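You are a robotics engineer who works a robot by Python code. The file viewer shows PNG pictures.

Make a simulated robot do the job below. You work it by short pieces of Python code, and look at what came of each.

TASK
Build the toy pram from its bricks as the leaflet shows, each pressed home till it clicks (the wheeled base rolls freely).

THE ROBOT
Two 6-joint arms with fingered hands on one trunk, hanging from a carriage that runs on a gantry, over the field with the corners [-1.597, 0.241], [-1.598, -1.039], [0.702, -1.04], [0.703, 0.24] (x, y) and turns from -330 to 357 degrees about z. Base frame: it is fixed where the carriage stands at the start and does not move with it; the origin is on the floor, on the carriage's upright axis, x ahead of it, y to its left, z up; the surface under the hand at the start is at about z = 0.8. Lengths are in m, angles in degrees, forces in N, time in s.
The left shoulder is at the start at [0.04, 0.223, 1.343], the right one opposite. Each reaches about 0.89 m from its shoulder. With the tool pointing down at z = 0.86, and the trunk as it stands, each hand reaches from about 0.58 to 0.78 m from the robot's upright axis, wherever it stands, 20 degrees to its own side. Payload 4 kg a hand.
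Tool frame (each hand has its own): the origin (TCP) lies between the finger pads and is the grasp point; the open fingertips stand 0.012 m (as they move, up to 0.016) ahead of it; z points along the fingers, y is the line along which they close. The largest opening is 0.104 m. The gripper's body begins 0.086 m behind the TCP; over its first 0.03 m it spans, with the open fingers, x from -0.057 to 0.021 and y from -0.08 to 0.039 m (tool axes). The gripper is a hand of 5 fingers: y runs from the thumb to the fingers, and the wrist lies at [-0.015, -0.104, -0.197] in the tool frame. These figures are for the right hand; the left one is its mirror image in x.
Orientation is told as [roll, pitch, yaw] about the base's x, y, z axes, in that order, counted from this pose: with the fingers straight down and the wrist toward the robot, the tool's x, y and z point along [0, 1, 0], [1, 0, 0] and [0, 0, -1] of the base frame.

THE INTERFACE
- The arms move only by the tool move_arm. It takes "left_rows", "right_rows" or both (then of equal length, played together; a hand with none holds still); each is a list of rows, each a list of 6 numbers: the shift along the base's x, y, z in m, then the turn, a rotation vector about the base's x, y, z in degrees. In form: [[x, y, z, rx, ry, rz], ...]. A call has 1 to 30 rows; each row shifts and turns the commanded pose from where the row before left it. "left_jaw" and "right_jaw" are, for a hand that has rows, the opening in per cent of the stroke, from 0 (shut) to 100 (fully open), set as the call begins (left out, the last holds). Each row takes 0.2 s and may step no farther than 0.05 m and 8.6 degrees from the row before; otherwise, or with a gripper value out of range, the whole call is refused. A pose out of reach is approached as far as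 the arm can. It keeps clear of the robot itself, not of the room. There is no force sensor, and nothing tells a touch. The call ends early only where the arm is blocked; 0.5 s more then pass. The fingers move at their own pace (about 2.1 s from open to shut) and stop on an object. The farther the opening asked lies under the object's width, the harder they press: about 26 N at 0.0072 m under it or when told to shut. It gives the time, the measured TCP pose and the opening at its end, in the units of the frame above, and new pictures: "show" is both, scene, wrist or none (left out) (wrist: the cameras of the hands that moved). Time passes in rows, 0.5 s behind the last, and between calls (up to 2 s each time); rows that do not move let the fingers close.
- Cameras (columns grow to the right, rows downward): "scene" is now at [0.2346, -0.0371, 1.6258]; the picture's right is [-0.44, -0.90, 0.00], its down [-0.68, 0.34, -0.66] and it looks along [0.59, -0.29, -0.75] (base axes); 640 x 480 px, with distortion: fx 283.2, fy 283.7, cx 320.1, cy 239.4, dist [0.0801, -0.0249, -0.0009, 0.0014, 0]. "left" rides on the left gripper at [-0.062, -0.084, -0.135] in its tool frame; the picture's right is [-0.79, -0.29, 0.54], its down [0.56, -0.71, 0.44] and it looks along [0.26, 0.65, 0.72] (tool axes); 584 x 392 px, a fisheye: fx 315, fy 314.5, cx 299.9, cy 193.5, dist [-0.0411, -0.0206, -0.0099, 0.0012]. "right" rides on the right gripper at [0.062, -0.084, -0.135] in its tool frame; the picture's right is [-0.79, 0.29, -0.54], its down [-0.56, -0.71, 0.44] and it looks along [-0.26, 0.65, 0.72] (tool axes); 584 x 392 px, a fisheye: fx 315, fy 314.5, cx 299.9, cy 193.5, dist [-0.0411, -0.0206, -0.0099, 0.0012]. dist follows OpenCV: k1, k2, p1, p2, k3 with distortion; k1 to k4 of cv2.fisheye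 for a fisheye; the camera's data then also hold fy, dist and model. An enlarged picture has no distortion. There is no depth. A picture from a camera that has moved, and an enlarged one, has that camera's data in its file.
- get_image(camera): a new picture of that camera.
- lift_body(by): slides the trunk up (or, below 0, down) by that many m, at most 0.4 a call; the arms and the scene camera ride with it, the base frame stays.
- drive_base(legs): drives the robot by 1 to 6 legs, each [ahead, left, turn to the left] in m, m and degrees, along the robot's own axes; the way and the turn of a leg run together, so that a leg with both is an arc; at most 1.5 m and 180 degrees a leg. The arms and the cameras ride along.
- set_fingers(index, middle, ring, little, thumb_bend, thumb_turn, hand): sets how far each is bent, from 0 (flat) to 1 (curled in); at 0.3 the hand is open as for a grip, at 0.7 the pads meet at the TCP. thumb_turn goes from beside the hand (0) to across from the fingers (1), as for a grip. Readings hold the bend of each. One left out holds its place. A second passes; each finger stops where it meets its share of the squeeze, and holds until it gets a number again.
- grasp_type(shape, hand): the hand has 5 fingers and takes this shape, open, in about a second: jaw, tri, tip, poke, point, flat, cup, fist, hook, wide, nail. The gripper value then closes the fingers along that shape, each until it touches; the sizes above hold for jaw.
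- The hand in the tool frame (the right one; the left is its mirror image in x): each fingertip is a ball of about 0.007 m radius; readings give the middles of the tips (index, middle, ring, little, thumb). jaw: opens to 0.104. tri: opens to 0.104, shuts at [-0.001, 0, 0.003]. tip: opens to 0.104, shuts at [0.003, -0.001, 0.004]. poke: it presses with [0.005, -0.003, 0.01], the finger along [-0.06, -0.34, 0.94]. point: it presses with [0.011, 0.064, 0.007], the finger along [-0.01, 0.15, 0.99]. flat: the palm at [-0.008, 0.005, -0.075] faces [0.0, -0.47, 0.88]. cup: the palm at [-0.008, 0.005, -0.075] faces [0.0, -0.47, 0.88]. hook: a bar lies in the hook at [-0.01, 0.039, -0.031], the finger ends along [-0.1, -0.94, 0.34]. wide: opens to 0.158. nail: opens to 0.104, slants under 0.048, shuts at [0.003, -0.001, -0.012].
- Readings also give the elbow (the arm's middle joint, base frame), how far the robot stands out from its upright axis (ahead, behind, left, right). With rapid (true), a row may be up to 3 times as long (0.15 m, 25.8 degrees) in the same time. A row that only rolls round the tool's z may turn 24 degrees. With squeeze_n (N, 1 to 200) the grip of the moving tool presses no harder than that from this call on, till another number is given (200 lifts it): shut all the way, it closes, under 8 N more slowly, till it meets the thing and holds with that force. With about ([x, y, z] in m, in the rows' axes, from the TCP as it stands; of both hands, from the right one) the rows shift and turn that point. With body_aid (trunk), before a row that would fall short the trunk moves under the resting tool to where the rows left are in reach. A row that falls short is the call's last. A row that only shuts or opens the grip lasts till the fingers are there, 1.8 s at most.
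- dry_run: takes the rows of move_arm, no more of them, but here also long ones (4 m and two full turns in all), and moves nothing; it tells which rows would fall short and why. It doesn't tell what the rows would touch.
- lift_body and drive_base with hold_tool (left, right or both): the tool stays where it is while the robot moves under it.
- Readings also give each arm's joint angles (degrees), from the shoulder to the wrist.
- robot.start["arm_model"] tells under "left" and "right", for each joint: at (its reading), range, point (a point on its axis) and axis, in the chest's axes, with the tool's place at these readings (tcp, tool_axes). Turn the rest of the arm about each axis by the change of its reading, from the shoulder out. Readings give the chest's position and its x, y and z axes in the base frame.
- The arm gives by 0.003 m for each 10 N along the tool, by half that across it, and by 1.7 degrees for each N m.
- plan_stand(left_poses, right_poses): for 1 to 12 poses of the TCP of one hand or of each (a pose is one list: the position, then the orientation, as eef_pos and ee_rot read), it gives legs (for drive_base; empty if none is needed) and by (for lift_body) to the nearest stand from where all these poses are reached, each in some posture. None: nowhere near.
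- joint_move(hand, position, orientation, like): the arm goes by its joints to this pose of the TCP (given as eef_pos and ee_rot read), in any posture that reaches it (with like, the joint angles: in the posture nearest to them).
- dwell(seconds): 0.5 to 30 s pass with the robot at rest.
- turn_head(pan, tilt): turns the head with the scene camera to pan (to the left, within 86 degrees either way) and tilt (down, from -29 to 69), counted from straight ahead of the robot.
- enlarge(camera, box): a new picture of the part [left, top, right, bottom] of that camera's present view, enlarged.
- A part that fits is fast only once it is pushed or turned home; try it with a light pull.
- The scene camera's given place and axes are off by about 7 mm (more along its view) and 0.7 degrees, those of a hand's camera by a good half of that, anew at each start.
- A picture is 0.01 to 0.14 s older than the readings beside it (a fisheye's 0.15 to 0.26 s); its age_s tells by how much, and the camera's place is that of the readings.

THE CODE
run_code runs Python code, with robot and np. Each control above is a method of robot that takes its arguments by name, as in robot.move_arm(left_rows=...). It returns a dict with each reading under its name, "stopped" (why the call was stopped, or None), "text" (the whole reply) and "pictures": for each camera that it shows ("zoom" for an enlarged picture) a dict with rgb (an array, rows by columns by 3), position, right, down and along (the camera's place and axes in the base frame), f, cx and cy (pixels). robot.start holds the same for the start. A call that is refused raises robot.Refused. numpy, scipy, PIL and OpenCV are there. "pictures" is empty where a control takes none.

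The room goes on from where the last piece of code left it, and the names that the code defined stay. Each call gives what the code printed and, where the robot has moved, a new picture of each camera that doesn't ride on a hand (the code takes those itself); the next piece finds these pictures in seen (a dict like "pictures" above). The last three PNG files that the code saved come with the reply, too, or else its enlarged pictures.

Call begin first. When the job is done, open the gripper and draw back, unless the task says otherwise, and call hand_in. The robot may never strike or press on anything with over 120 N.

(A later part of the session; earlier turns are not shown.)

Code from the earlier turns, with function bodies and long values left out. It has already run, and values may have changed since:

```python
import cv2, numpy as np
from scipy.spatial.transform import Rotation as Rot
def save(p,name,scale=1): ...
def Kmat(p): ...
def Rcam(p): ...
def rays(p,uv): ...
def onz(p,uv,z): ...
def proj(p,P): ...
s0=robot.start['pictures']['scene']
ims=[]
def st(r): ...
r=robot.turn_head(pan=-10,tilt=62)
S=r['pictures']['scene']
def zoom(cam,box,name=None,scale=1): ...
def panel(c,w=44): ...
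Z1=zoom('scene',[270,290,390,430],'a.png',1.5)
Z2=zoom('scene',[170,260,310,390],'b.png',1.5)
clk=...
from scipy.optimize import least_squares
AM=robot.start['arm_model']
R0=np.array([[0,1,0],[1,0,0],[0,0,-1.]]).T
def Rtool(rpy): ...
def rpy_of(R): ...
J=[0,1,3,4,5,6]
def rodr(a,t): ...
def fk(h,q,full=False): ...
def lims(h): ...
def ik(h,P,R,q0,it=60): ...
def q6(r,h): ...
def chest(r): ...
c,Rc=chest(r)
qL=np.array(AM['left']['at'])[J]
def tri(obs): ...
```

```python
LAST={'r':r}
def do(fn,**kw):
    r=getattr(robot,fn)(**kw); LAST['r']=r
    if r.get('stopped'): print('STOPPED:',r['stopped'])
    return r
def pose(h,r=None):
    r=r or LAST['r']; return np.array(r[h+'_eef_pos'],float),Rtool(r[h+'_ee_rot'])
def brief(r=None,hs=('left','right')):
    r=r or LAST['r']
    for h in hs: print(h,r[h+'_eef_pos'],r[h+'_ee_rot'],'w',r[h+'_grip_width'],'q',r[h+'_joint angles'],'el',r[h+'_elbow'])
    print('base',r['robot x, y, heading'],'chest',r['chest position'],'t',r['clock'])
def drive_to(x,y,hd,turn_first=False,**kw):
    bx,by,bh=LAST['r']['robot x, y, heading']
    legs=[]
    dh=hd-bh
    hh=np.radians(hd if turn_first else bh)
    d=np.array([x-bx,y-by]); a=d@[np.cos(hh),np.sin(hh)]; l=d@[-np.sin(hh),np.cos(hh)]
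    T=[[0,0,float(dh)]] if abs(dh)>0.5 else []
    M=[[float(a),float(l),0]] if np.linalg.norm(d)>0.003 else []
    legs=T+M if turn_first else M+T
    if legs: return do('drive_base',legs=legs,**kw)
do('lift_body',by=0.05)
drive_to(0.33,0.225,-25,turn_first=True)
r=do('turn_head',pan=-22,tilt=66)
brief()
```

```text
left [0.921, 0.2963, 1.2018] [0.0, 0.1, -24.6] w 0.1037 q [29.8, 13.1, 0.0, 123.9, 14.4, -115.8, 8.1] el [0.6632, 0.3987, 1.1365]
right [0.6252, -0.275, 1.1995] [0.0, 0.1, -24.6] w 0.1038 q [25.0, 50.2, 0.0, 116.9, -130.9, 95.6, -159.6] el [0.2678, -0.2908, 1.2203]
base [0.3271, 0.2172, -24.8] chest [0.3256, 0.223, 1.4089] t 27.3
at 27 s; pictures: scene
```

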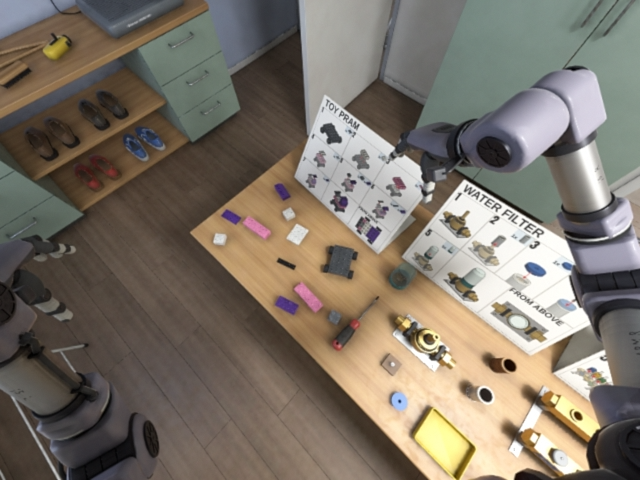

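```python
def rows_to(P0,Ra,P1,Rb,step=0.04,astep=7.5,nmin=1):
    d=np.array(P1)-P0; rv=Rot.from_matrix(Rb@Ra.T).as_rotvec(degrees=True)
    n=max(nmin,int(np.ceil(np.linalg.norm(d)/step)),int(np.ceil(np.linalg.norm(rv)/astep)))
    return [list(map(float,np.r_[d/n,rv/n]))]*n
def check_path(h,rows,r=None,verbose=False):
    r=r or LAST['r']; c,Rc=chest(r); P,R=pose(h,r); q=q6(r,h); worst=0; mj=0
    for w in rows:
        P=P+np.array(w[:3]); R=Rot.from_rotvec(w[3:],degrees=True).as_matrix()@R
        q2,e=ik(h,Rc.T@(P-c),Rc.T@R,q); mj=max(mj,abs(q2-q).max()); q=q2; worst=max(worst,e)
    return worst,mj,q
def goto(h,P=None,R=None,step=0.04,astep=7.5,jaw=None,show=None,force=False,**kw):
    P0,Ra=pose(h)
    P=P0 if P is None else np.array(P,float)
    if R is None: R=Ra
    elif np.ndim(R)==1: R=Rtool(R)
    rows=rows_to(P0,Ra,P,R,step,astep)
    w,mj,q=check_path(h,rows)
    if w>0.003 and not force: raise RuntimeError(f'unreachable {w:.4f} q={q}')
    for i in range(0,len(rows),30):
        a={h+'_rows':rows[i:i+30]}
        if jaw is not None: a[h+'_jaw']=jaw
        if show: a['show']=show
        r=do('move_arm',**a,**kw)
        if r.get('stopped'): break
    return r
def solve(h,P,R,q0=None,r=None):
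    r=r or LAST['r']; c,Rc=chest(r)
    if np.ndim(R)==1: R=Rtool(R)
    q,e=ik(h,Rc.T@(np.array(P)-c),Rc.T@R,q6(r,h) if q0 is None else q0,200)
    pts=fk(h,q,True)[2]@Rc.T+c
    return q,e,pts
print(solve('right',[0.76,-0.08,1.05],[0,0,-15],[27,-12,91,12,-81,0]))
print(solve('right',[0.74,-0.15,1.05],[0,0,-25],[27,-12,91,12,-81,0]))
print(solve('right',[0.74,-0.15,1.12],[0,0,-25]))
```

```text
(array([ 14.8026, -23.    , 106.9818, -25.4101, -83.5443, -17.7059]), np.float64(0.09521017873766223), array([[ 0.2987,  0.0679,  1.4089],
       [ 0.2693,  0.0035,  1.4089],
       [ 0.4254,  0.0799,  1.1104],
       [ 0.5163,  0.0384,  1.1368],
       [ 0.6368, -0.1112,  1.2423],
       [ 0.6649, -0.1283,  1.1982]]))
(array([ 16.0944, -21.7853, 107.4006, -20.6051, -85.3222,  -6.019 ]), np.float64(1.0814250417113094e-08), array([[ 0.2987,  0.0679,  1.4089],
       [ 0.2693,  0.0035,  1.4089],
       [ 0.4294,  0.0707,  1.1103],
       [ 0.5194,  0.0293,  1.1396],
       [ 0.6391, -0.1194,  1.2473],
       [ 0.6691, -0.1334,  1.2034]]))
(array([  23.6249,    5.4676,  116.0709, -164.    ,  103.0734, -172.    ]), np.float64(0.05885168652380085), array([[ 0.2987,  0.0679,  1.4089],
       [ 0.2693,  0.0035,  1.4089],
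       [ 0.4057, -0.095 ,  1.1072],
       [ 0.4855, -0.1297,  1.163 ],
       [ 0.6286, -0.1179,  1.3286],
       [ 0.6615, -0.1222,  1.2847]]))
at 27 s; pictures: none, as the robot has not moved
```

```python
drive_to(0.27,0.2,-8,turn_first=True); brief()
q,e,pts=solve('right',[0.70,-0.15,1.12],[0,0,-8],[27,-12,91,12,-81,0]); print(q,e,pts)
if e<1e-3:
    like=[q[0],q[1],0,q[2],q[3],q[4],q[5]]
    r=do('joint_move',hand='right',position=[0.70,-0.15,1.12],orientation=[0,0,-8],like=[float(x) for x in like]); brief()
```

```text
left [0.819, 0.4479, 1.2016] [0.0, 0.0, -7.9] w 0.1037 q [29.8, 13.1, 0.0, 123.9, 14.4, -115.8, 8.0] el [0.5401, 0.4723, 1.1323]
right [0.7011, -0.1838, 1.1992] [0.0, 0.0, -7.7] w 0.1038 q [25.0, 50.3, 0.0, 116.9, -130.9, 95.6, -159.6] el [0.364, -0.2995, 1.2213]
base [0.2728, 0.2048, -7.8] chest [0.27, 0.2048, 1.4084] t 29.4
[  14.7397    7.3709  128.4912    6.9647 -105.9473    4.9211] 9.094209867912279e-06 [[ 0.289   0.0485  1.4084]
 [ 0.2795 -0.0216  1.4084]
 [ 0.3885 -0.0811  1.0861]
 [ 0.4719 -0.0875  1.1469]
 [ 0.5945 -0.1502  1.3173]
 [ 0.6273 -0.1548  1.2734]]
left [0.8189, 0.4478, 1.2018] [0.0, 0.0, -7.9] w 0.1037 q [29.8, 13.1, 0.0, 123.9, 14.4, -115.8, 8.1] el [0.5401, 0.4723, 1.1323]
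right [0.6991, -0.1514, 1.1193] [0.0, 0.2, -8.0] w 0.1039 q [14.5, 7.7, 0.0, 128.8, 7.4, -106.0, 5.1] el [0.3891, -0.0853, 1.0863]
base [0.2725, 0.2048, -7.8] chest [0.2699, 0.2047, 1.4084] t 34.6
at 35 s; pictures: scene
```

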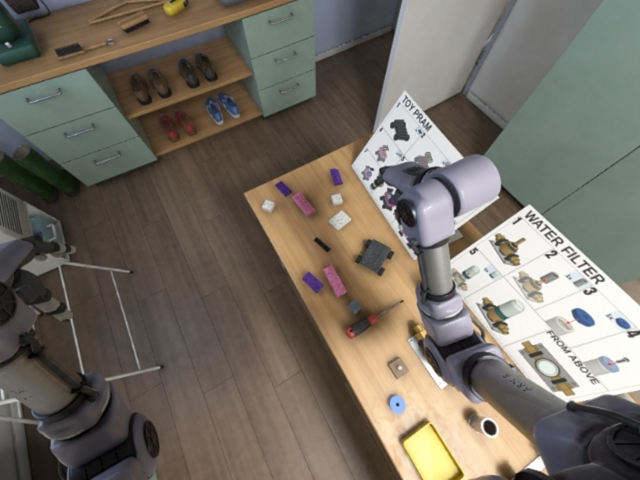

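```python
r=do('grasp_type',shape='tri',hand='right')
r=goto('right',[0.69,-0.16,0.92],[0,0,29])
brief(hs=['right']); print(r['right_fingertips'],r['right_bend'])
def snap(cam):
    r=do('get_image',camera=cam); return r['pictures'][cam]
W=snap('right'); save(W,'a.png',1.5)
def zoom_at(cam,P,half,W=None,name=None,scale=1):
    W=W or snap(cam)
    uv=proj(W,P)[0]; H_,W_=W['rgb'].shape[:2]; asp=H_/W_
    x0=np.clip(uv[0]-half,0,W_-2*half); y0=np.clip(uv[1]-half*asp,0,H_-2*half*asp)
    return zoom(cam,[x0,y0,x0+2*half,y0+2*half*asp],name,scale)
z=zoom_at('right',[0.678,-0.153,0.83],110,W,'b.png',1.5)
print({a:b for a,b in z.items() if a!='rgb'},z['rgb'].shape)
print({a:b for a,b in W.items() if a!='rgb'})
```

```text
right [0.6893, -0.1615, 0.9213] [0.0, 0.2, 28.8] w 0.1038 q [0.8, 19.6, 0.0, 105.2, 39.2, -73.3, -31.7] el [0.2997, -0.1412, 1.085]
base [0.2725, 0.2048, -7.8] chest [0.2699, 0.2048, 1.4084] t 37.2
[[0.0102, 0.0582, 0.0035], [-0.01, 0.0587, 0.0049], [-0.0257, -0.0078, -0.0551], [-0.0418, -0.009, -0.0619], [-0.0001, -0.06, 0.0023]] [0.3, 0.3, 0.95, 0.96, 0.3, 0.98]
{'position': array([ 0.5872, -0.1466,  1.0561]), 'right': array([ 0.6353, -0.5497,  0.5424]), 'down': array([-0.3518, -0.8312, -0.4304]), 'along': array([ 0.6875,  0.0826, -0.7215]), 'f': 616.0, 'cx': 521.9, 'cy': 46.7, 'age_s': 0.214} (584, 584, 3)
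{'position': array([ 0.5872, -0.1466,  1.0561]), 'right': array([ 0.6353, -0.5497,  0.5424]), 'down': array([-0.3518, -0.8312, -0.4304]), 'along': array([ 0.6875,  0.0826, -0.7215]), 'f': 315.0, 'cx': 299.9, 'cy': 193.5, 'fy': 314.5, 'dist': array([-0.0411, -0.0206, -0.0099,  0.0012]), 'model': 'fisheye', 'age_s': 0.214}
at 37 s; pictures: scene, a.png, b.png
```

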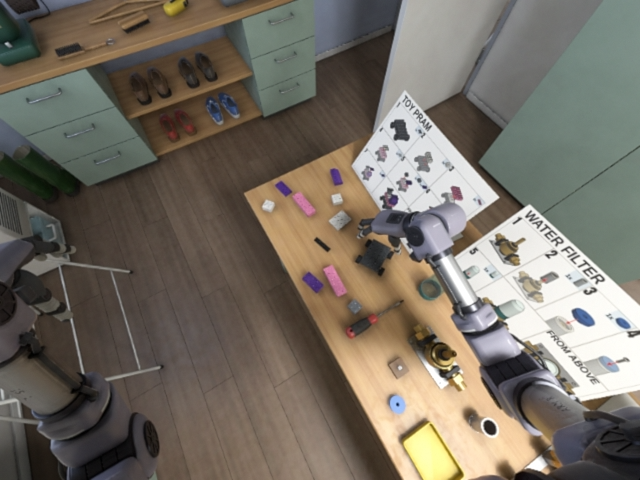

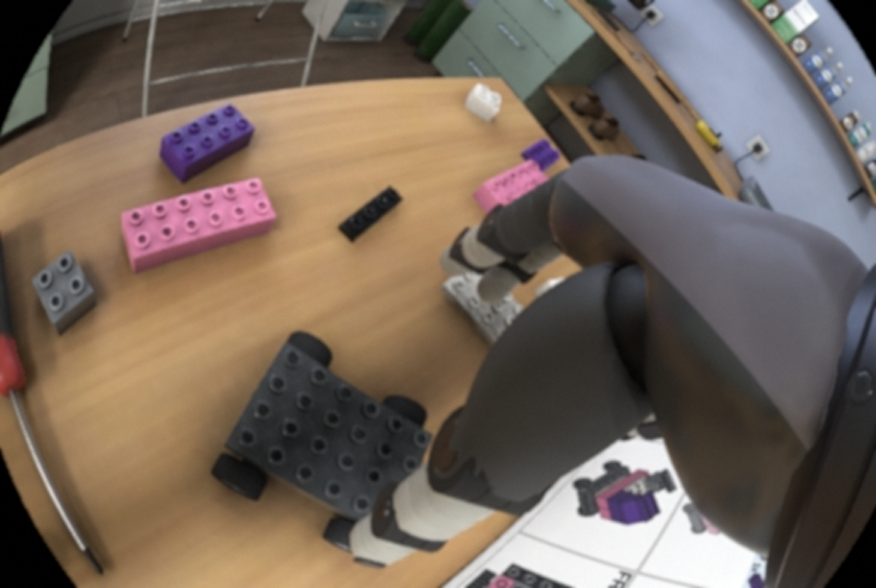

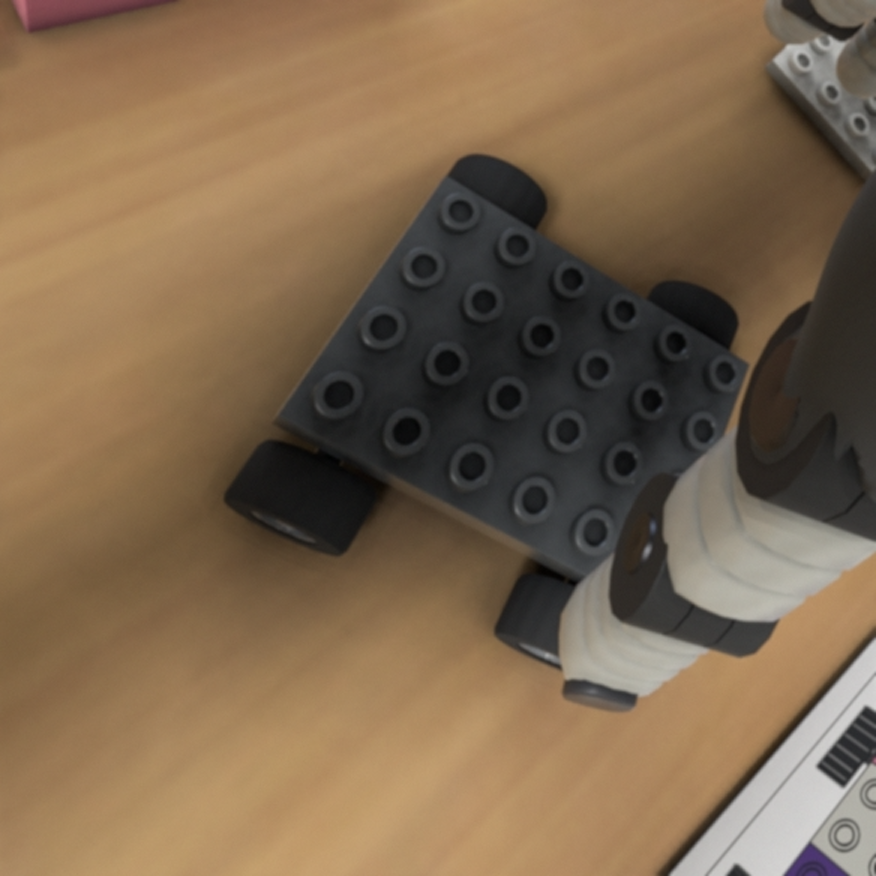

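```python
OBJ0={'base':([0.6782,-0.1534,0.83],118.8,0.075),'pinkA':([0.6757,-0.0025,0.815],-2.7,0.062),'black':([0.8037,-0.0313,0.805],16.6,0.042),'wplate':([0.8522,-0.1298,0.805],102,0.048),'pbrick':([0.7054,0.059,0.815],17,0.045)}
def zoom_obj(cam,P,rad,W):
    P=np.array(P); d=P-W['position']; dist=np.linalg.norm(d); d/=dist
    a=np.cross(d,[0,0,1.]); 
    if np.linalg.norm(a)<0.1: a=np.cross(d,[1,0,0.])
    a/=np.linalg.norm(a); b=np.cross(d,a)
    uv=proj(W,[P+rad*(a*np.cos(t)+b*np.sin(t)) for t in np.arange(0,6.28,0.4)])
    H_,W_=W['rgb'].shape[:2]
    lo=np.maximum(uv.min(0),0); hi=np.minimum(uv.max(0),[W_-1,H_-1])
    if (hi-lo).min()<15: return None
    p=zoom(cam,[lo[0],lo[1],np.ceil(hi[0]),np.ceil(hi[1])]); p['cam']=cam
    return p
CAL=[]
def calview(names,h='right'):
    W=snap(h); out=[]
    for n in names:
        p=zoom_obj(h,OBJ0[n][0],OBJ0[n][2],W)
        if p is None: continue
        p['obj']=n; p['tcp']=pose(h); CAL.append(p); out.append(p)
    return out
def sheet(ps,name,cols=3,size=420):
    T=[]
    for p in ps:
        im=p['rgb'] if isinstance(p,dict) else p
        s=size/max(im.shape[:2]); im=cv2.resize(np.asarray(im,np.uint8),None,fx=s,fy=s,interpolation=cv2.INTER_AREA if s<1 else cv2.INTER_CUBIC)
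        t=np.zeros((size,size,3),np.uint8); t[:im.shape[0],:im.shape[1]]=im[:size,:size]; T.append(t)
    cols=min(cols,len(T))
    while len(T)%cols: T.append(np.zeros_like(T[0]))
    save(np.vstack([np.hstack(T[i:i+cols]) for i in range(0,len(T),cols)]),name)
o=calview(['base','pinkA','black'])
goto('right',[0.72,-0.07,0.90],[0,0,29]); o+=calview(['pinkA','black','pbrick'])
goto('right',[0.66,-0.09,0.92],[0,0,90]); o+=calview(['pinkA','pbrick'])
goto('right',[0.76,-0.17,0.93],[0,0,-30]); o+=calview(['base','pinkA','black','wplate'])
sheet(o,'a.png',4,360); brief(hs=['right'])
```

```text
Traceback (most recent call last):
  File "code16", line 31, in <module>
    o=calview(['base','pinkA','black'])
  File "code16", line 20, in calview
    p['obj']=n; p['tcp']=pose(h); CAL.append(p); out.append(p)
                         ~~~~^^^
  File "code12", line 8, in pose
    r=r or LAST['r']; return np.array(r[h+'_eef_pos'],float),Rtool(r[h+'_ee_rot'])
                                      ~^^^^^^^^^^^^^^
KeyError: 'right_eef_pos'
at 37 s; pictures: 044_zoom.png
```

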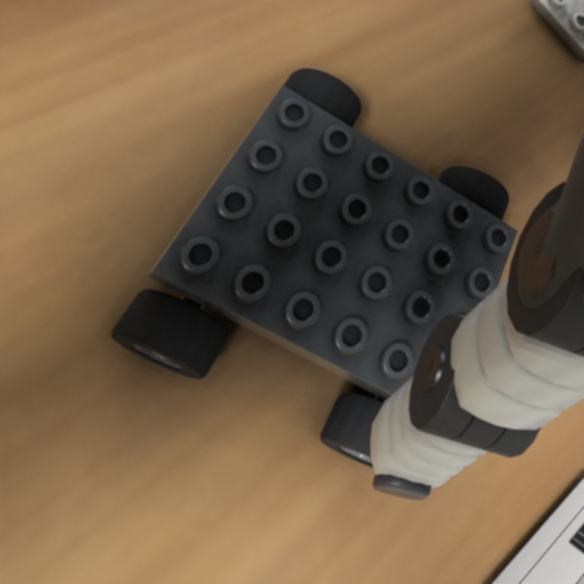

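```python
def do(fn,**kw):
    r=getattr(robot,fn)(**kw)
    if 'right_eef_pos' in r: LAST['r']=r
    if r.get('stopped'): print('STOPPED:',r['stopped'])
    return r
r=do('dwell',seconds=0.5)
o=calview(['base','pinkA','black'])
goto('right',[0.72,-0.07,0.90],[0,0,29]); o+=calview(['pinkA','black','pbrick'])
goto('right',[0.66,-0.09,0.92],[0,0,90]); o+=calview(['pinkA','pbrick'])
goto('right',[0.76,-0.17,0.93],[0,0,-30]); o+=calview(['base','pinkA','black','wplate'])
sheet(o,'a.png',4,360); brief(hs=['right'])
```

```text
right [0.7578, -0.1708, 0.9314] [0.5, -0.1, -30.4] w 0.1038 q [9.5, -0.4, 0.0, 93.2, -14.5, -68.4, 23.9] el [0.3684, -0.0287, 1.0755]
base [0.2725, 0.2048, -7.8] chest [0.2698, 0.2048, 1.4084] t 44.8
at 45 s; pictures: scene, a.png
```

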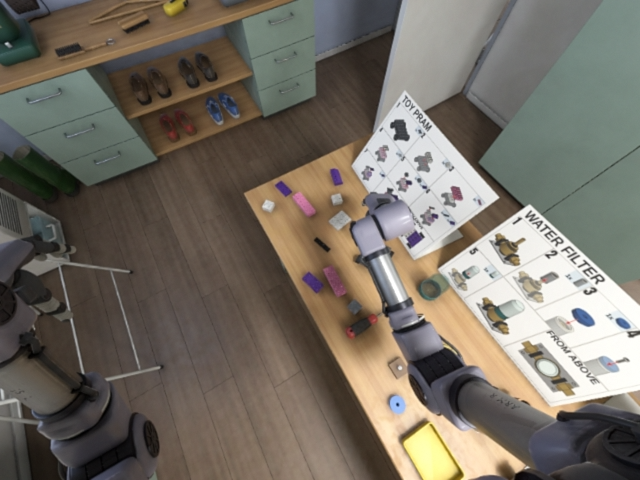

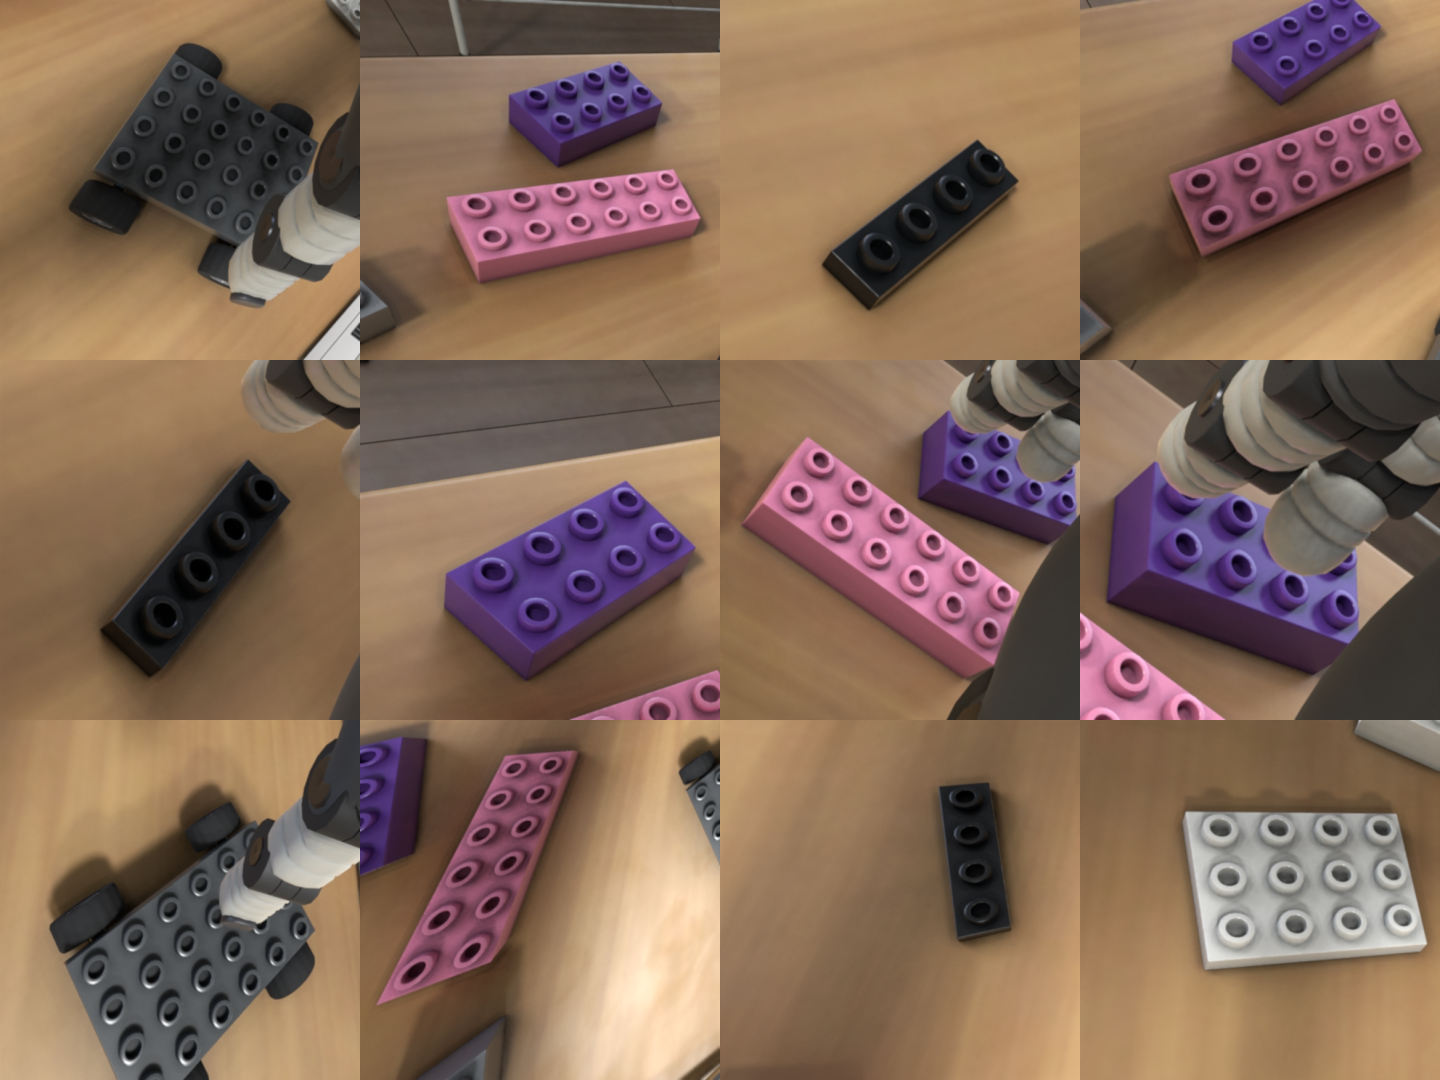

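```python
from scipy.ndimage import map_coordinates, gaussian_filter
DIM={'ro':0.0047,'ri':0.0028,'hs':0.0035,'gap':0.0002,'H':0.0192,'Hp':0.0064,'Hb':0.0064}
SPEC={'base':(6,4,'Hb'),'wA':(2,2,'H'),'wB':(2,2,'H'),'grey':(2,2,'H'),'pinkA':(6,2,'H'),'pinkB':(6,2,'H'),'wplate':(4,3,'Hp'),'black':(4,1,'Hp'),'pbrick':(4,2,'H'),'pplate':(4,2,'Hp'),'slope':(4,2,'H')}
def studs(n):
    nu,nv,hk=SPEC[n]
    s=[((i-(nu-1)/2)*0.016,(j-(nv-1)/2)*0.016) for i in range(nu) for j in range(nv)]
    if n=='slope': s=[a for a in s if a[1]>0]     # slope descends toward local -y
    return np.array(s)
def poly(n,D=None):
    D=D or DIM; nu,nv,hk=SPEC[n]; a=nu*0.008-D['gap']; b=nv*0.008-D['gap']; h=D[hk]
    prof=[(-b,0),(b,0),(b,h),(-b,h)] if n!='slope' else [(-b,0),(b,0),(b,h),(D.get('sy',0),h),(-b,D.get('lip',0.0034))]
    m=len(prof); V=np.array([(sx*a,y,z) for sx in(-1,1) for y,z in prof])
    E=[(i,(i+1)%m) for i in range(m)]+[(m+i,m+(i+1)%m) for i in range(m)]+[(i,m+i) for i in range(m)]
    N=[(1,0,0,a),(-1,0,0,a)]
    for i in range(m):
        (y0,z0),(y1,z1)=prof[i],prof[(i+1)%m]; nn=np.array([z1-z0,-(y1-y0)]); nn/=np.linalg.norm(nn); N.append((0,nn[0],nn[1],nn@[y0,z0]))
    return V,E,np.array(N)
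def samples(n,D=None,nc=16,ds=0.002):
    D=D or DIM; V,E,N=poly(n,D); P=[];T=[];K=[]
    nu,nv,hk=SPEC[n]; h=D[hk]; V0=poly(n,DIM)[0]
    for i,j in E:
        L=np.linalg.norm(V0[j]-V0[i]); m=max(2,int(L/ds)); t=(np.arange(m)+0.5)/m*0.92+0.04
        P+=list(V[i]+np.outer(t,V[j]-V[i])); T+=[(V[j]-V[i])/L]*m
        K+=[0 if min(V[i][2],V[j][2])>1e-4 else (1 if max(V[i][2],V[j][2])>1e-4 else 2)]*m
    th=(np.arange(nc)+0.5)/nc*2*np.pi
    for sx,sy in studs(n):
        for k,rr in((3,D['ri']),(4,D['ro'])):
            P+=list(np.c_[sx+rr*np.cos(th),sy+rr*np.sin(th),np.full(nc,h+D['hs'])]); T+=list(np.c_[-np.sin(th),np.cos(th),0*th]); K+=[k]*nc
    return np.array(P),np.array(T),np.array(K)
def occluded(Pw,o,n,T4):
    # are world points Pw hidden from camera centre o by brick n at pose T4
    R,t=T4[:3,:3],T4[:3,3]; p=(Pw-t)@R; oo=(o-t)@R; d=oo-p; d/=np.linalg.norm(d,axis=1)[:,None]
    N=poly(n)[2]; num=(N[:,3]-0.00015)-p@N[:,:3].T; den=d@N[:,:3].T
    with np.errstate(divide='ignore',invalid='ignore'): tt=num/den
    tin=np.where(den<0,tt,-np.inf).max(1); tout=np.where(den>0,tt,np.inf).min(1)
    hid=(tout>np.maximum(tin,0))
    h=DIM[SPEC[n][2]]
    for f in (0.05,0.3,0.6,0.95):
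        with np.errstate(divide='ignore',invalid='ignore'): s=(h+f*DIM['hs']-p[:,2])/d[:,2]
        xy=p[:,:2]+d[:,:2]*s[:,None]
        dd=np.linalg.norm(xy[:,None,:]-studs(n)[None],axis=2).min(1)
        hid|=(s>1e-4)&(dd<DIM['ro']+0.0002)
    return hid
def T4(P,R):
    T=np.eye(4); T[:3,3]=P; T[:3,:3]=Rot.from_euler('z',R,degrees=True).as_matrix() if np.ndim(R)==0 else R; return T
def app(T,P): return np.asarray(P)@T[:3,:3].T+T[:3,3]
def dT(x): return T4(x[:3],Rot.from_rotvec(x[3:6]).as_matrix())
CORR={'right':np.zeros(6),'left':np.zeros(6),'scene':np.zeros(6)}
def camT(p,corr=None):
    R=Rot.from_matrix(Rcam(p)).as_matrix()
    return T4(p['position'],R)@dT(CORR[p['cam']] if corr is None else corr)
def pj(p,C,P):
    c=(P-C[:3,3])@C[:3,:3]; return np.c_[p['f']*c[:,0]/c[:,2]+p['cx'],p['f']*c[:,1]/c[:,2]+p['cy']]
def grads(p):
    if 'G' not in p:
        im=np.asarray(p['rgb'],np.float32); im=np.log(im+12)*60
        sg=max(1.0,0.9*p['f']/(1890 if p['cam']!='scene' else 1700))
        p['G']=[(gaussian_filter(im[...,c],sg,order=(0,1))*sg,gaussian_filter(im[...,c],sg,order=(1,0))*sg) for c in range(3)]
    return p['G']
def resp(p,uv,nrm):
    G=grads(p); sh=uv.shape[:-1]; co=[uv[...,1].ravel(),uv[...,0].ravel()]; s=0
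    nx=np.broadcast_to(nrm[...,0],sh).ravel(); ny=np.broadcast_to(nrm[...,1],sh).ravel()
    for gx,gy in G:
        a=map_coordinates(gx,co,order=1); b=map_coordinates(gy,co,order=1)
        s=s+np.maximum((a*nx+b*ny)**2-0.5*(a*ny-b*nx)**2,0)
    return np.sqrt(s/3).reshape(sh)
def visible(p,C,n,T,others=(),kinds=(0,1,2,3,4)):
    P,Tn,K=samples(n); Pw=app(T,P); o=C[:3,3]
    ok=~occluded(Pw,o,n,T)&np.isin(K,kinds)
    for m,Tm in others: ok&=~occluded(Pw,o,m,Tm)
    if n=='base': ok&=np.isin(K,(0,3,4))
    uv=pj(p,C,Pw); H_,W_=p['rgb'].shape[:2]
    ok&=(uv[:,0]>4)&(uv[:,0]<W_-5)&(uv[:,1]>4)&(uv[:,1]<H_-5)
    if p.get('mask') is not None:
        ii=np.clip(uv.round().astype(int),0,[W_-1,H_-1]); ok&=~p['mask'][ii[:,1],ii[:,0]]
    t=pj(p,C,Pw+1e-4*Tn@T[:3,:3].T)-uv; t/=np.linalg.norm(t,axis=1)[:,None]+1e-12
    idx=np.where(ok)[0]
    return idx,P[idx],uv[idx],np.c_[-t[:,1],t[:,0]][idx],K[idx]
def ppm(p,C,T): return p['f']/((T[:3,3]-C[:3,3])@C[:3,2])/1000
def measure(p,C,n,T,Lmm,others=(),kinds=(0,1,2,3,4),thr=0.8):
    idx,P,uv,nr,K=visible(p,C,n,T,others,kinds); L=max(Lmm*ppm(p,C,T),1.5)
    s=np.linspace(-L,L,25); g=resp(p,uv[:,None,:]+s[None,:,None]*nr[:,None,:],nr[:,None,:])
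    pk=np.zeros_like(g,bool); pk[:,1:-1]=(g[:,1:-1]>=g[:,:-2])&(g[:,1:-1]>g[:,2:])
    sc=np.where(pk,g*np.exp(-0.5*(s/L*1.2)**2),0); j=np.clip(sc.argmax(1),1,23); a=np.arange(len(j))
    g0,g1,g2=g[a,j-1],g[a,j],g[a,j+1]; off=s[j]+np.clip(0.5*(g0-g2)/(g0-2*g1+g2-1e-9),-1,1)*(s[1]-s[0])
    ok=(sc.max(1)>0)&(g1>thr)
    return dict(idx=idx[ok],P=P[ok],uv=(uv+off[:,None]*nr)[ok],n=nr[ok],w=np.sqrt(np.minimum(g1[ok]/5,1)),K=K[ok],nvis=len(idx))
def coarse(p,C,n,T,Rmm=8,others=(),kinds=(0,1,2,3,4)):
    idx,P,uv,nr,K=visible(p,C,n,T,others,kinds); k=ppm(p,C,T)
    sel=np.random.RandomState(0).permutation(len(uv))[:250]; uv=uv[sel]; nr=nr[sel]
    g=np.arange(-Rmm,Rmm+.01,0.4)*k; D=np.array([(a,b) for a in g for b in g])
    sc=np.minimum(resp(p,uv[None]+D[:,None,:],nr[None]),5).mean(1); d=D[sc.argmax()]
    T=T.copy(); T[:3,3]+=C[:3,:2]@d/k/1000; return T
def fitpose(views,n,T,free=(0,1,2,3,4,5),Ls=(1.5,1.0,0.7,0.5,0.5),others=(),kinds=(0,1,2,3,4),prior=None,ret=False):
    # views: pictures; free: dofs in the brick's own frame; prior: (T0, sigmas[6])
    free=list(free); Cs=[camT(p) for p in views]; hc=T4([0,0,DIM[SPEC[n][2]]],0); hi=np.linalg.inv(hc)
    for L in Ls:
        M=[measure(p,C,n,T,L,others,kinds) for p,C in zip(views,Cs)]
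        def mk(x):
            xx=np.zeros(6); xx[free]=x*np.array([1e-3]*3+[0.02]*3)[free]; return T@hc@dT(xx)@hi
        def f(x):
            Tn=mk(x); out=[m['w']*((pj(p,C,app(Tn,m['P']))-m['uv'])*m['n']).sum(1)/ppm(p,C,T) for p,C,m in zip(views,Cs,M)]
            return np.concatenate(out)
        sol=least_squares(f,np.zeros(len(free)),loss='cauchy',f_scale=0.2*L+0.03); T=mk(sol.x)
    res=sol.fun; info=dict(n=len(res),nvis=sum(m['nvis'] for m in M),inl=int((abs(res)<0.2).sum()),med=float(np.median(abs(res))))
    return (T,info,M) if ret else (T,info)
def overlay(p,objs,C=None,scale=1.5):
    C=camT(p) if C is None else C
    im=cv2.resize(np.asarray(p['rgb'],np.uint8),None,fx=scale,fy=scale,interpolation=cv2.INTER_CUBIC).copy()
    for i,(n,T) in enumerate(objs):
        idx,P,uv,nr,K=visible(p,C,n,T,[o for j,o in enumerate(objs) if j!=i])
        for u in (uv+0.5)*scale-0.5: cv2.circle(im,(int(u[0]*16),int(u[1]*16)),18,[(0,255,0),(0,255,255),(255,255,0),(255,60,60)][i%4],-1,cv2.LINE_AA,4)
    return im
def show_T(T): return f"p={T[:3,3].round(4)} rpy={Rot.from_matrix(T[:3,:3]).as_euler('xyz',degrees=True).round(2)}"
INIT={'base':T4([0.6782,-0.1534,0.825],118.8),'pinkA':T4([0.6757,-0.0025,0.8],-2.7),'black':T4([0.8037,-0.0313,0.8],16.6),'wplate':T4([0.8522,-0.1298,0.8],102),'pbrick':T4([0.7054,0.059,0.8],17),
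'wA':T4([0.9261,-0.162,0.8],-15.5),'wB':T4([1.0226,0.0596,0.8],37),'grey':T4([0.5778,-0.0131,0.8],14),'slope':T4([1.0105,-0.2116,0.8],-15.3),'pplate':T4([1.0661,-0.0201,0.8],11),'pinkB':T4([0.9663,-0.0511,0.8],7)}
ov=[]
for p in CAL:
    n=p['obj']; T=coarse(p,camT(p),n,INIT[n],12); T,info=fitpose([p],n,T,Ls=(2,1.5,1,0.7,0.5,0.5)); p['T']=T
    print(n,show_T(T),info); ov.append(overlay(p,[(n,T)]))
sheet([ov[i] for i in (0,1,2,5,6,11)],'a.png',3,600)
```

```text
base p=[ 0.6767 -0.1604  0.8275] rpy=[  0.55   0.03 117.93] {'n': 823, 'nvis': 924, 'inl': 713, 'med': 0.08365022215662207}
pinkA p=[ 0.6759 -0.0094  0.8016] rpy=[-0.87  0.36 -3.7 ] {'n': 570, 'nvis': 597, 'inl': 483, 'med': 0.09137618509273075}
black p=[ 0.798  -0.0418  0.8078] rpy=[ 6.77  1.96 16.54] {'n': 215, 'nvis': 249, 'inl': 184, 'med': 0.07667484994157432}
pinkA p=[ 0.6764 -0.0075  0.8017] rpy=[-0.56  0.29 -3.72] {'n': 556, 'nvis': 597, 'inl': 520, 'med': 0.06853362514498404}
black p=[ 0.8074 -0.039   0.7995] rpy=[-6.41 -0.5  16.39] {'n': 237, 'nvis': 251, 'inl': 194, 'med': 0.05963460826909456}
pbrick p=[0.707  0.0532 0.8019] rpy=[-1.    0.28 16.33] {'n': 414, 'nvis': 421, 'inl': 334, 'med': 0.07861554226661019}
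pinkA p=[ 0.6773 -0.0105  0.7979] rpy=[ 1.03  0.77 -1.59] {'n': 419, 'nvis': 597, 'inl': 259, 'med': 0.1487831096393864}
pbrick p=[0.7045 0.048  0.8024] rpy=[-0.13  0.31 17.56] {'n': 338, 'nvis': 421, 'inl': 271, 'med': 0.07683252898049778}
base p=[ 0.6832 -0.1568  0.8266] rpy=[ -0.03  -0.06 117.04] {'n': 719, 'nvis': 879, 'inl': 618, 'med': 0.07546501232125598}
pinkA p=[ 0.6683 -0.0039  0.7998] rpy=[ 0.02  1.08 -4.44] {'n': 431, 'nvis': 589, 'inl': 288, 'med': 0.13227391702063274}
black p=[ 0.8165 -0.0368  0.7928] rpy=[ 0.38 -5.31 15.43] {'n': 238, 'nvis': 252, 'inl': 192, 'med': 0.09054581594601882}
wplate p=[ 0.8584 -0.1386  0.8012] rpy=[  0.25   0.05 100.32] {'n': 531, 'nvis': 555, 'inl': 489, 'med': 0.06627362494660552}
at 45 s; pictures: a.png
```

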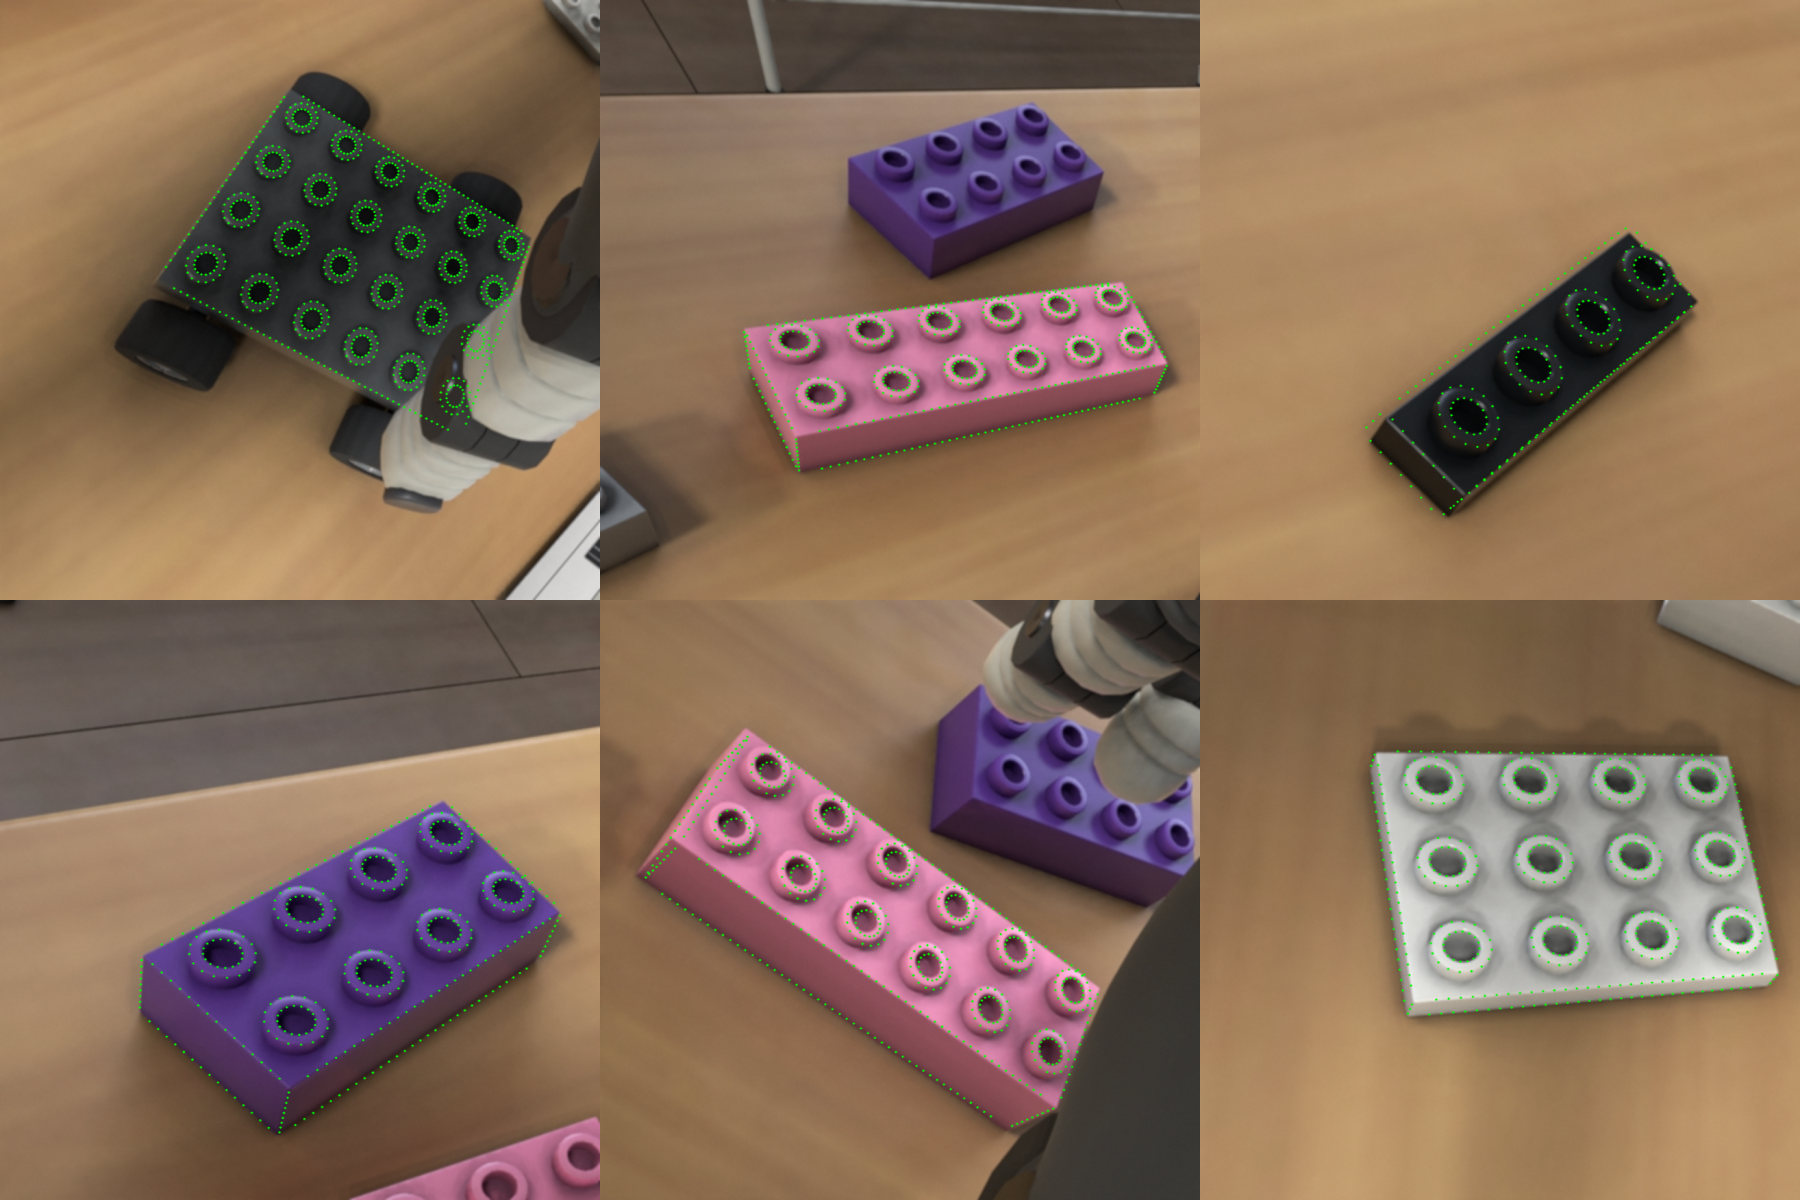

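```python
def fit_dims(views,keys,iters=3):
    for it in range(iters):
        Ms=[measure(p,camT(p),p['obj'],p['T'],0.7) for p in views]
        def f(x):
            D=dict(DIM); 
            for i,k in enumerate(keys): D[k]=DIM[k]+x[i]*1e-3
            out=[]; S={n:samples(n,D)[0] for n in set(p['obj'] for p in views)}
            for j,(p,m) in enumerate(zip(views,Ms)):
                xx=x[len(keys)+6*j:len(keys)+6*j+6]*np.array([1e-3]*3+[0.02]*3); T=p['T']@dT(xx); C=camT(p)
                out.append(m['w']*((pj(p,C,app(T,S[p['obj']][m['idx']]))-m['uv'])*m['n']).sum(1)/ppm(p,C,T))
            return np.concatenate(out)
        sol=least_squares(f,np.zeros(len(keys)+6*len(views)),loss='cauchy',f_scale=0.15,max_nfev=15)
        for i,k in enumerate(keys): DIM[k]+=sol.x[i]*1e-3
        for j,p in enumerate(views): p['T']=p['T']@dT(sol.x[len(keys)+6*j:len(keys)+6*j+6]*np.array([1e-3]*3+[0.02]*3))
        print({k:round(v*1000,2) for k,v in DIM.items()},np.median(abs(sol.fun)))
fit_dims([CAL[i] for i in (1,3,5,7,11,0)],['ro','ri','hs','gap','H','Hp'])
goto('right',[0.70,-0.13,0.95],[0,0,-55]); o=calview(['pinkA','wplate'])
goto('right',[0.70,-0.08,0.92],[0,0,0]); o+=calview(['pinkA','pbrick'])
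goto('right',[0.70,-0.10,0.93],[0,0,70]); o+=calview(['pinkA','pbrick'])
goto('right',[0.71,-0.05,0.94],[0,0,115]); o+=calview(['pinkA','pbrick'])
goto('right',[0.73,-0.12,0.92],[0,-20,60]); o+=calview(['pinkA','pbrick'])
goto('right',[0.70,-0.20,0.90],[0,0,29]); o+=calview(['base','pinkA'])
sheet(o,'a.png',4,360); brief(hs=['right'])
```

```text
{'ro': np.float64(4.69), 'ri': np.float64(2.78), 'hs': np.float64(4.08), 'gap': np.float64(0.23), 'H': np.float64(19.41), 'Hp': np.float64(5.98), 'Hb': 6.4} 0.06525212056498939
{'ro': np.float64(4.69), 'ri': np.float64(2.78), 'hs': np.float64(4.08), 'gap': np.float64(0.23), 'H': np.float64(19.39), 'Hp': np.float64(5.98), 'Hb': 6.4} 0.06564885546082305
{'ro': np.float64(4.69), 'ri': np.float64(2.78), 'hs': np.float64(4.08), 'gap': np.float64(0.23), 'H': np.float64(19.39), 'Hp': np.float64(5.98), 'Hb': 6.4} 0.06494898778670859
Traceback (most recent call last):
  File "code19", line 21, in <module>
    goto('right',[0.71,-0.05,0.94],[0,0,115]); o+=calview(['pinkA','pbrick'])
    ~~~~^^^^^^^^^^^^^^^^^^^^^^^^^^^^^^^^^^^^^
  File "code13", line 19, in goto
    if w>0.003 and not force: raise RuntimeError(f'unreachable {w:.4f} q={q}')
                              ^^^^^^^^^^^^^^^^^^^^^^^^^^^^^^^^^^^^^^^^^^^^^^^^
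RuntimeError: unreachable 0.0394 q=[  27.2655    0.0822   79.1589   36.9879 -115.     -106.8596]
at 50 s; pictures: scene, 073_zoom.png, 076_zoom.png, 077_zoom.png
```

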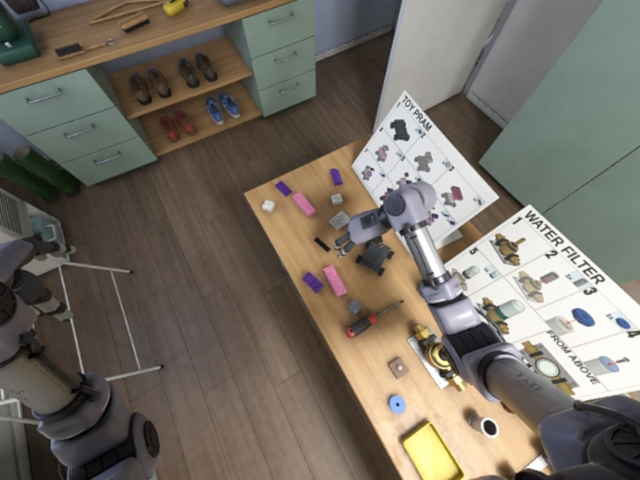

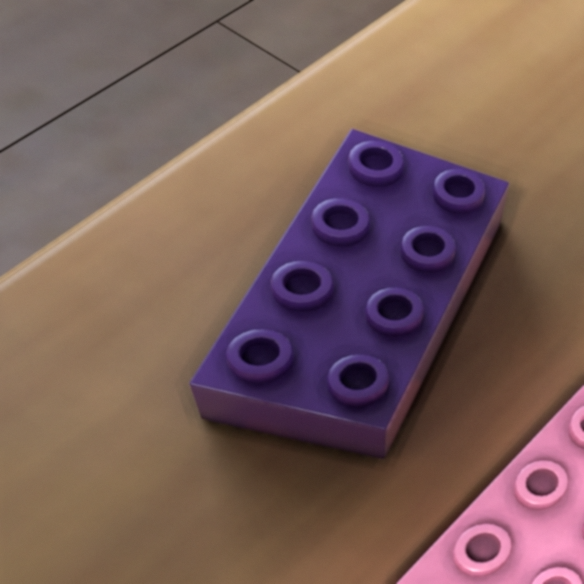

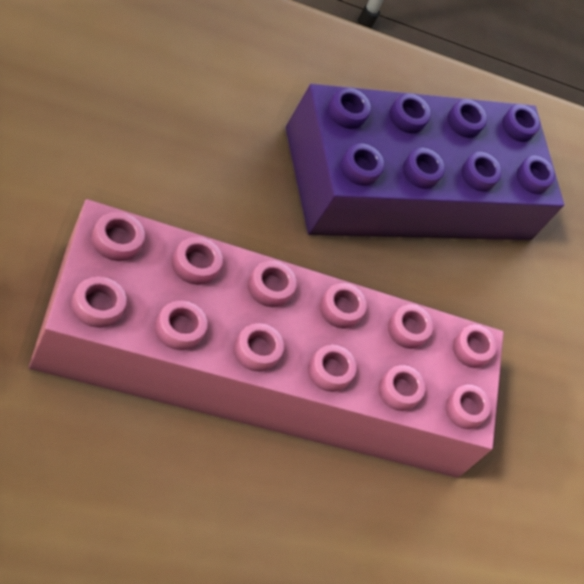

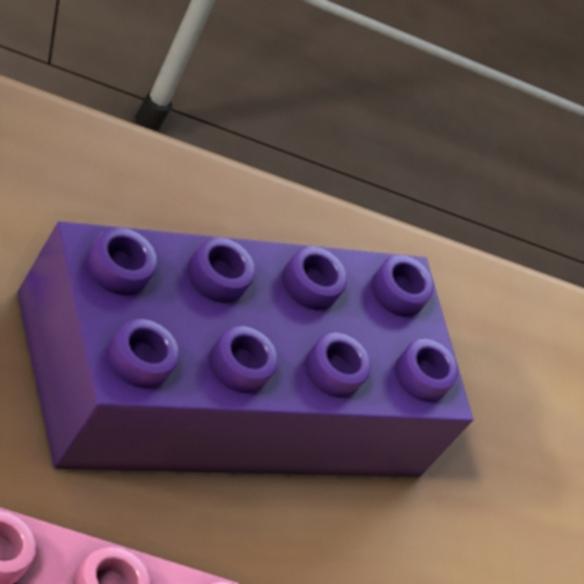

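```python
DIM.update(ro=0.0047,ri=0.0028,hs=0.0041,gap=0.00023,H=0.0192,Hp=0.0062)
goto('right',[0.66,-0.07,0.92],[0,0,105]); o=calview(['pinkA','pbrick'])
goto('right',[0.73,-0.12,0.92],[0,-15,60]); o+=calview(['pinkA','pbrick'])
goto('right',[0.70,-0.19,0.90],[0,0,29]); o+=calview(['base','pinkA'])
def fit_single(p,Tinit,Rmm=10):
    n=p['obj']; T=coarse(p,camT(p),n,Tinit,Rmm)
    T,_=fitpose([p],n,T,free=(0,1,2,5),Ls=(2,1.5,1))
    T=coarse(p,camT(p),n,T,3)
    T,info=fitpose([p],n,T,Ls=(1.2,1,0.7,0.5,0.5)); p['T']=T; p['info']=info; return T,info
INIT.update(pinkA=T4([0.676,-0.008,0.8015],-3.7),pbrick=T4([0.706,0.052,0.8015],16.5),base=T4([0.679,-0.159,0.827],117.6),wplate=T4([0.858,-0.138,0.801],100.5))
for i,p in enumerate(CAL):
    if p['obj']=='black': continue
    T,info=fit_single(p,INIT[p['obj']]); print(i,p['obj'],show_T(T),info)
```

```text
Traceback (most recent call last):
  File "code20", line 3, in <module>
    goto('right',[0.66,-0.07,0.92],[0,0,105]); o=calview(['pinkA','pbrick'])
    ~~~~^^^^^^^^^^^^^^^^^^^^^^^^^^^^^^^^^^^^^
  File "code13", line 19, in goto
    if w>0.003 and not force: raise RuntimeError(f'unreachable {w:.4f} q={q}')
                              ^^^^^^^^^^^^^^^^^^^^^^^^^^^^^^^^^^^^^^^^^^^^^^^^
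RuntimeError: unreachable 0.0148 q=[  15.8243    6.1111   92.2721   45.1526 -115.      -96.7315]
at 50 s; pictures: none, as the robot has not moved
```

```python
goto('right',[0.73,-0.12,0.92],[0,-15,60]); o=calview(['pinkA','pbrick'])
goto('right',[0.70,-0.19,0.90],[0,0,29]); o+=calview(['base','pinkA'])
def fit_single(p,Tinit,Rmm=10):
    n=p['obj']; T=coarse(p,camT(p),n,Tinit,Rmm)
    T,_=fitpose([p],n,T,free=(0,1,2,5),Ls=(2,1.5,1))
    T=coarse(p,camT(p),n,T,3)
    T,info=fitpose([p],n,T,Ls=(1.2,1,0.7,0.5,0.5)); p['T']=T; p['info']=info; return T,info
INIT.update(pinkA=T4([0.676,-0.008,0.8015],-3.7),pbrick=T4([0.706,0.052,0.8015],16.5),base=T4([0.679,-0.159,0.827],117.6),wplate=T4([0.858,-0.138,0.801],100.5))
for i,p in enumerate(CAL):
    if p['obj']=='black': continue
    T,info=fit_single(p,INIT[p['obj']]); print(i,p['obj'],show_T(T),info)
```

```text
0 base p=[ 0.6768 -0.1604  0.8268] rpy=[  0.18   0.   117.95] {'n': 822, 'nvis': 924, 'inl': 732, 'med': 0.0897222910158796}
1 pinkA p=[ 0.6759 -0.009   0.8011] rpy=[ 0.03  0.21 -3.79] {'n': 584, 'nvis': 597, 'inl': 543, 'med': 0.06731187638918396}
3 pinkA p=[ 0.6764 -0.0075  0.8015] rpy=[-0.32  0.18 -3.75] {'n': 556, 'nvis': 597, 'inl': 505, 'med': 0.07613631007972783}
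5 pbrick p=[0.7073 0.0537 0.8006] rpy=[-0.81  0.09 16.26] {'n': 420, 'nvis': 421, 'inl': 403, 'med': 0.06995596655496195}
6 pinkA p=[ 0.6754 -0.0132  0.8013] rpy=[ 0.22  0.03 -2.67] {'n': 571, 'nvis': 591, 'inl': 556, 'med': 0.04008018029689421}
7 pbrick p=[0.7052 0.0496 0.8003] rpy=[ 0.11 -0.05 17.36] {'n': 333, 'nvis': 409, 'inl': 307, 'med': 0.06348266234274225}
8 base p=[ 0.6831 -0.1568  0.8259] rpy=[  0.18  -0.01 117.03] {'n': 720, 'nvis': 879, 'inl': 651, 'med': 0.07673231786248967}
9 pinkA p=[ 0.6686 -0.0038  0.7994] rpy=[ 0.43  0.52 -4.53] {'n': 439, 'nvis': 590, 'inl': 307, 'med': 0.127467338962272}
11 wplate p=[ 0.8586 -0.1387  0.8007] rpy=[ -0.15   0.33 100.28] {'n': 532, 'nvis': 555, 'inl': 515, 'med': 0.04511787033223639}
12 pinkA p=[ 0.6829 -0.0053  0.8037] rpy=[ 1.02 -0.53 -3.77] {'n': 574, 'nvis': 574, 'inl': 370, 'med': 0.1479135460571277}
13 wplate p=[ 0.8586 -0.1356  0.802 ] rpy=[  0.22  -0.13 101.27] {'n': 522, 'nvis': 555, 'inl': 507, 'med': 0.04881355820883667}
14 pinkA p=[ 0.6792 -0.0052  0.8024] rpy=[-0.63  0.16 -3.37] {'n': 590, 'nvis': 597, 'inl': 493, 'med': 0.08356568170562949}
15 pbrick p=[0.7098 0.0567 0.8016] rpy=[-0.13 -0.09 16.7 ] {'n': 406, 'nvis': 421, 'inl': 356, 'med': 0.05887810987156831}
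16 pinkA p=[ 0.6718 -0.0153  0.8019] rpy=[ 0.06 -0.01 -0.11] {'n': 583, 'nvis': 597, 'inl': 558, 'med': 0.04113106925791854}
17 pbrick p=[0.6989 0.0485 0.8009] rpy=[-0.14 -0.18 19.89] {'n': 417, 'nvis': 419, 'inl': 400, 'med': 0.058285851496082966}
18 pinkA p=[ 0.6799 -0.0105  0.8011] rpy=[ 0.54  0.07 -3.99] {'n': 574, 'nvis': 579, 'inl': 564, 'med': 0.05927255924622979}
19 pbrick p=[0.7115 0.0517 0.8003] rpy=[ 0.35 -0.29 15.89] {'n': 392, 'nvis': 404, 'inl': 378, 'med': 0.06487814665541244}
20 base p=[ 0.6781 -0.1615  0.8264] rpy=[  0.45  -0.18 117.86] {'n': 896, 'nvis': 924, 'inl': 814, 'med': 0.08031686264821691}
21 pinkA p=[ 0.6775 -0.0102  0.8005] rpy=[ 0.16  0.43 -4.01] {'n': 569, 'nvis': 583, 'inl': 483, 'med': 0.09104813438756611}
at 52 s; pictures: scene, 082_zoom.png, 085_zoom.png, 086_zoom.png
```

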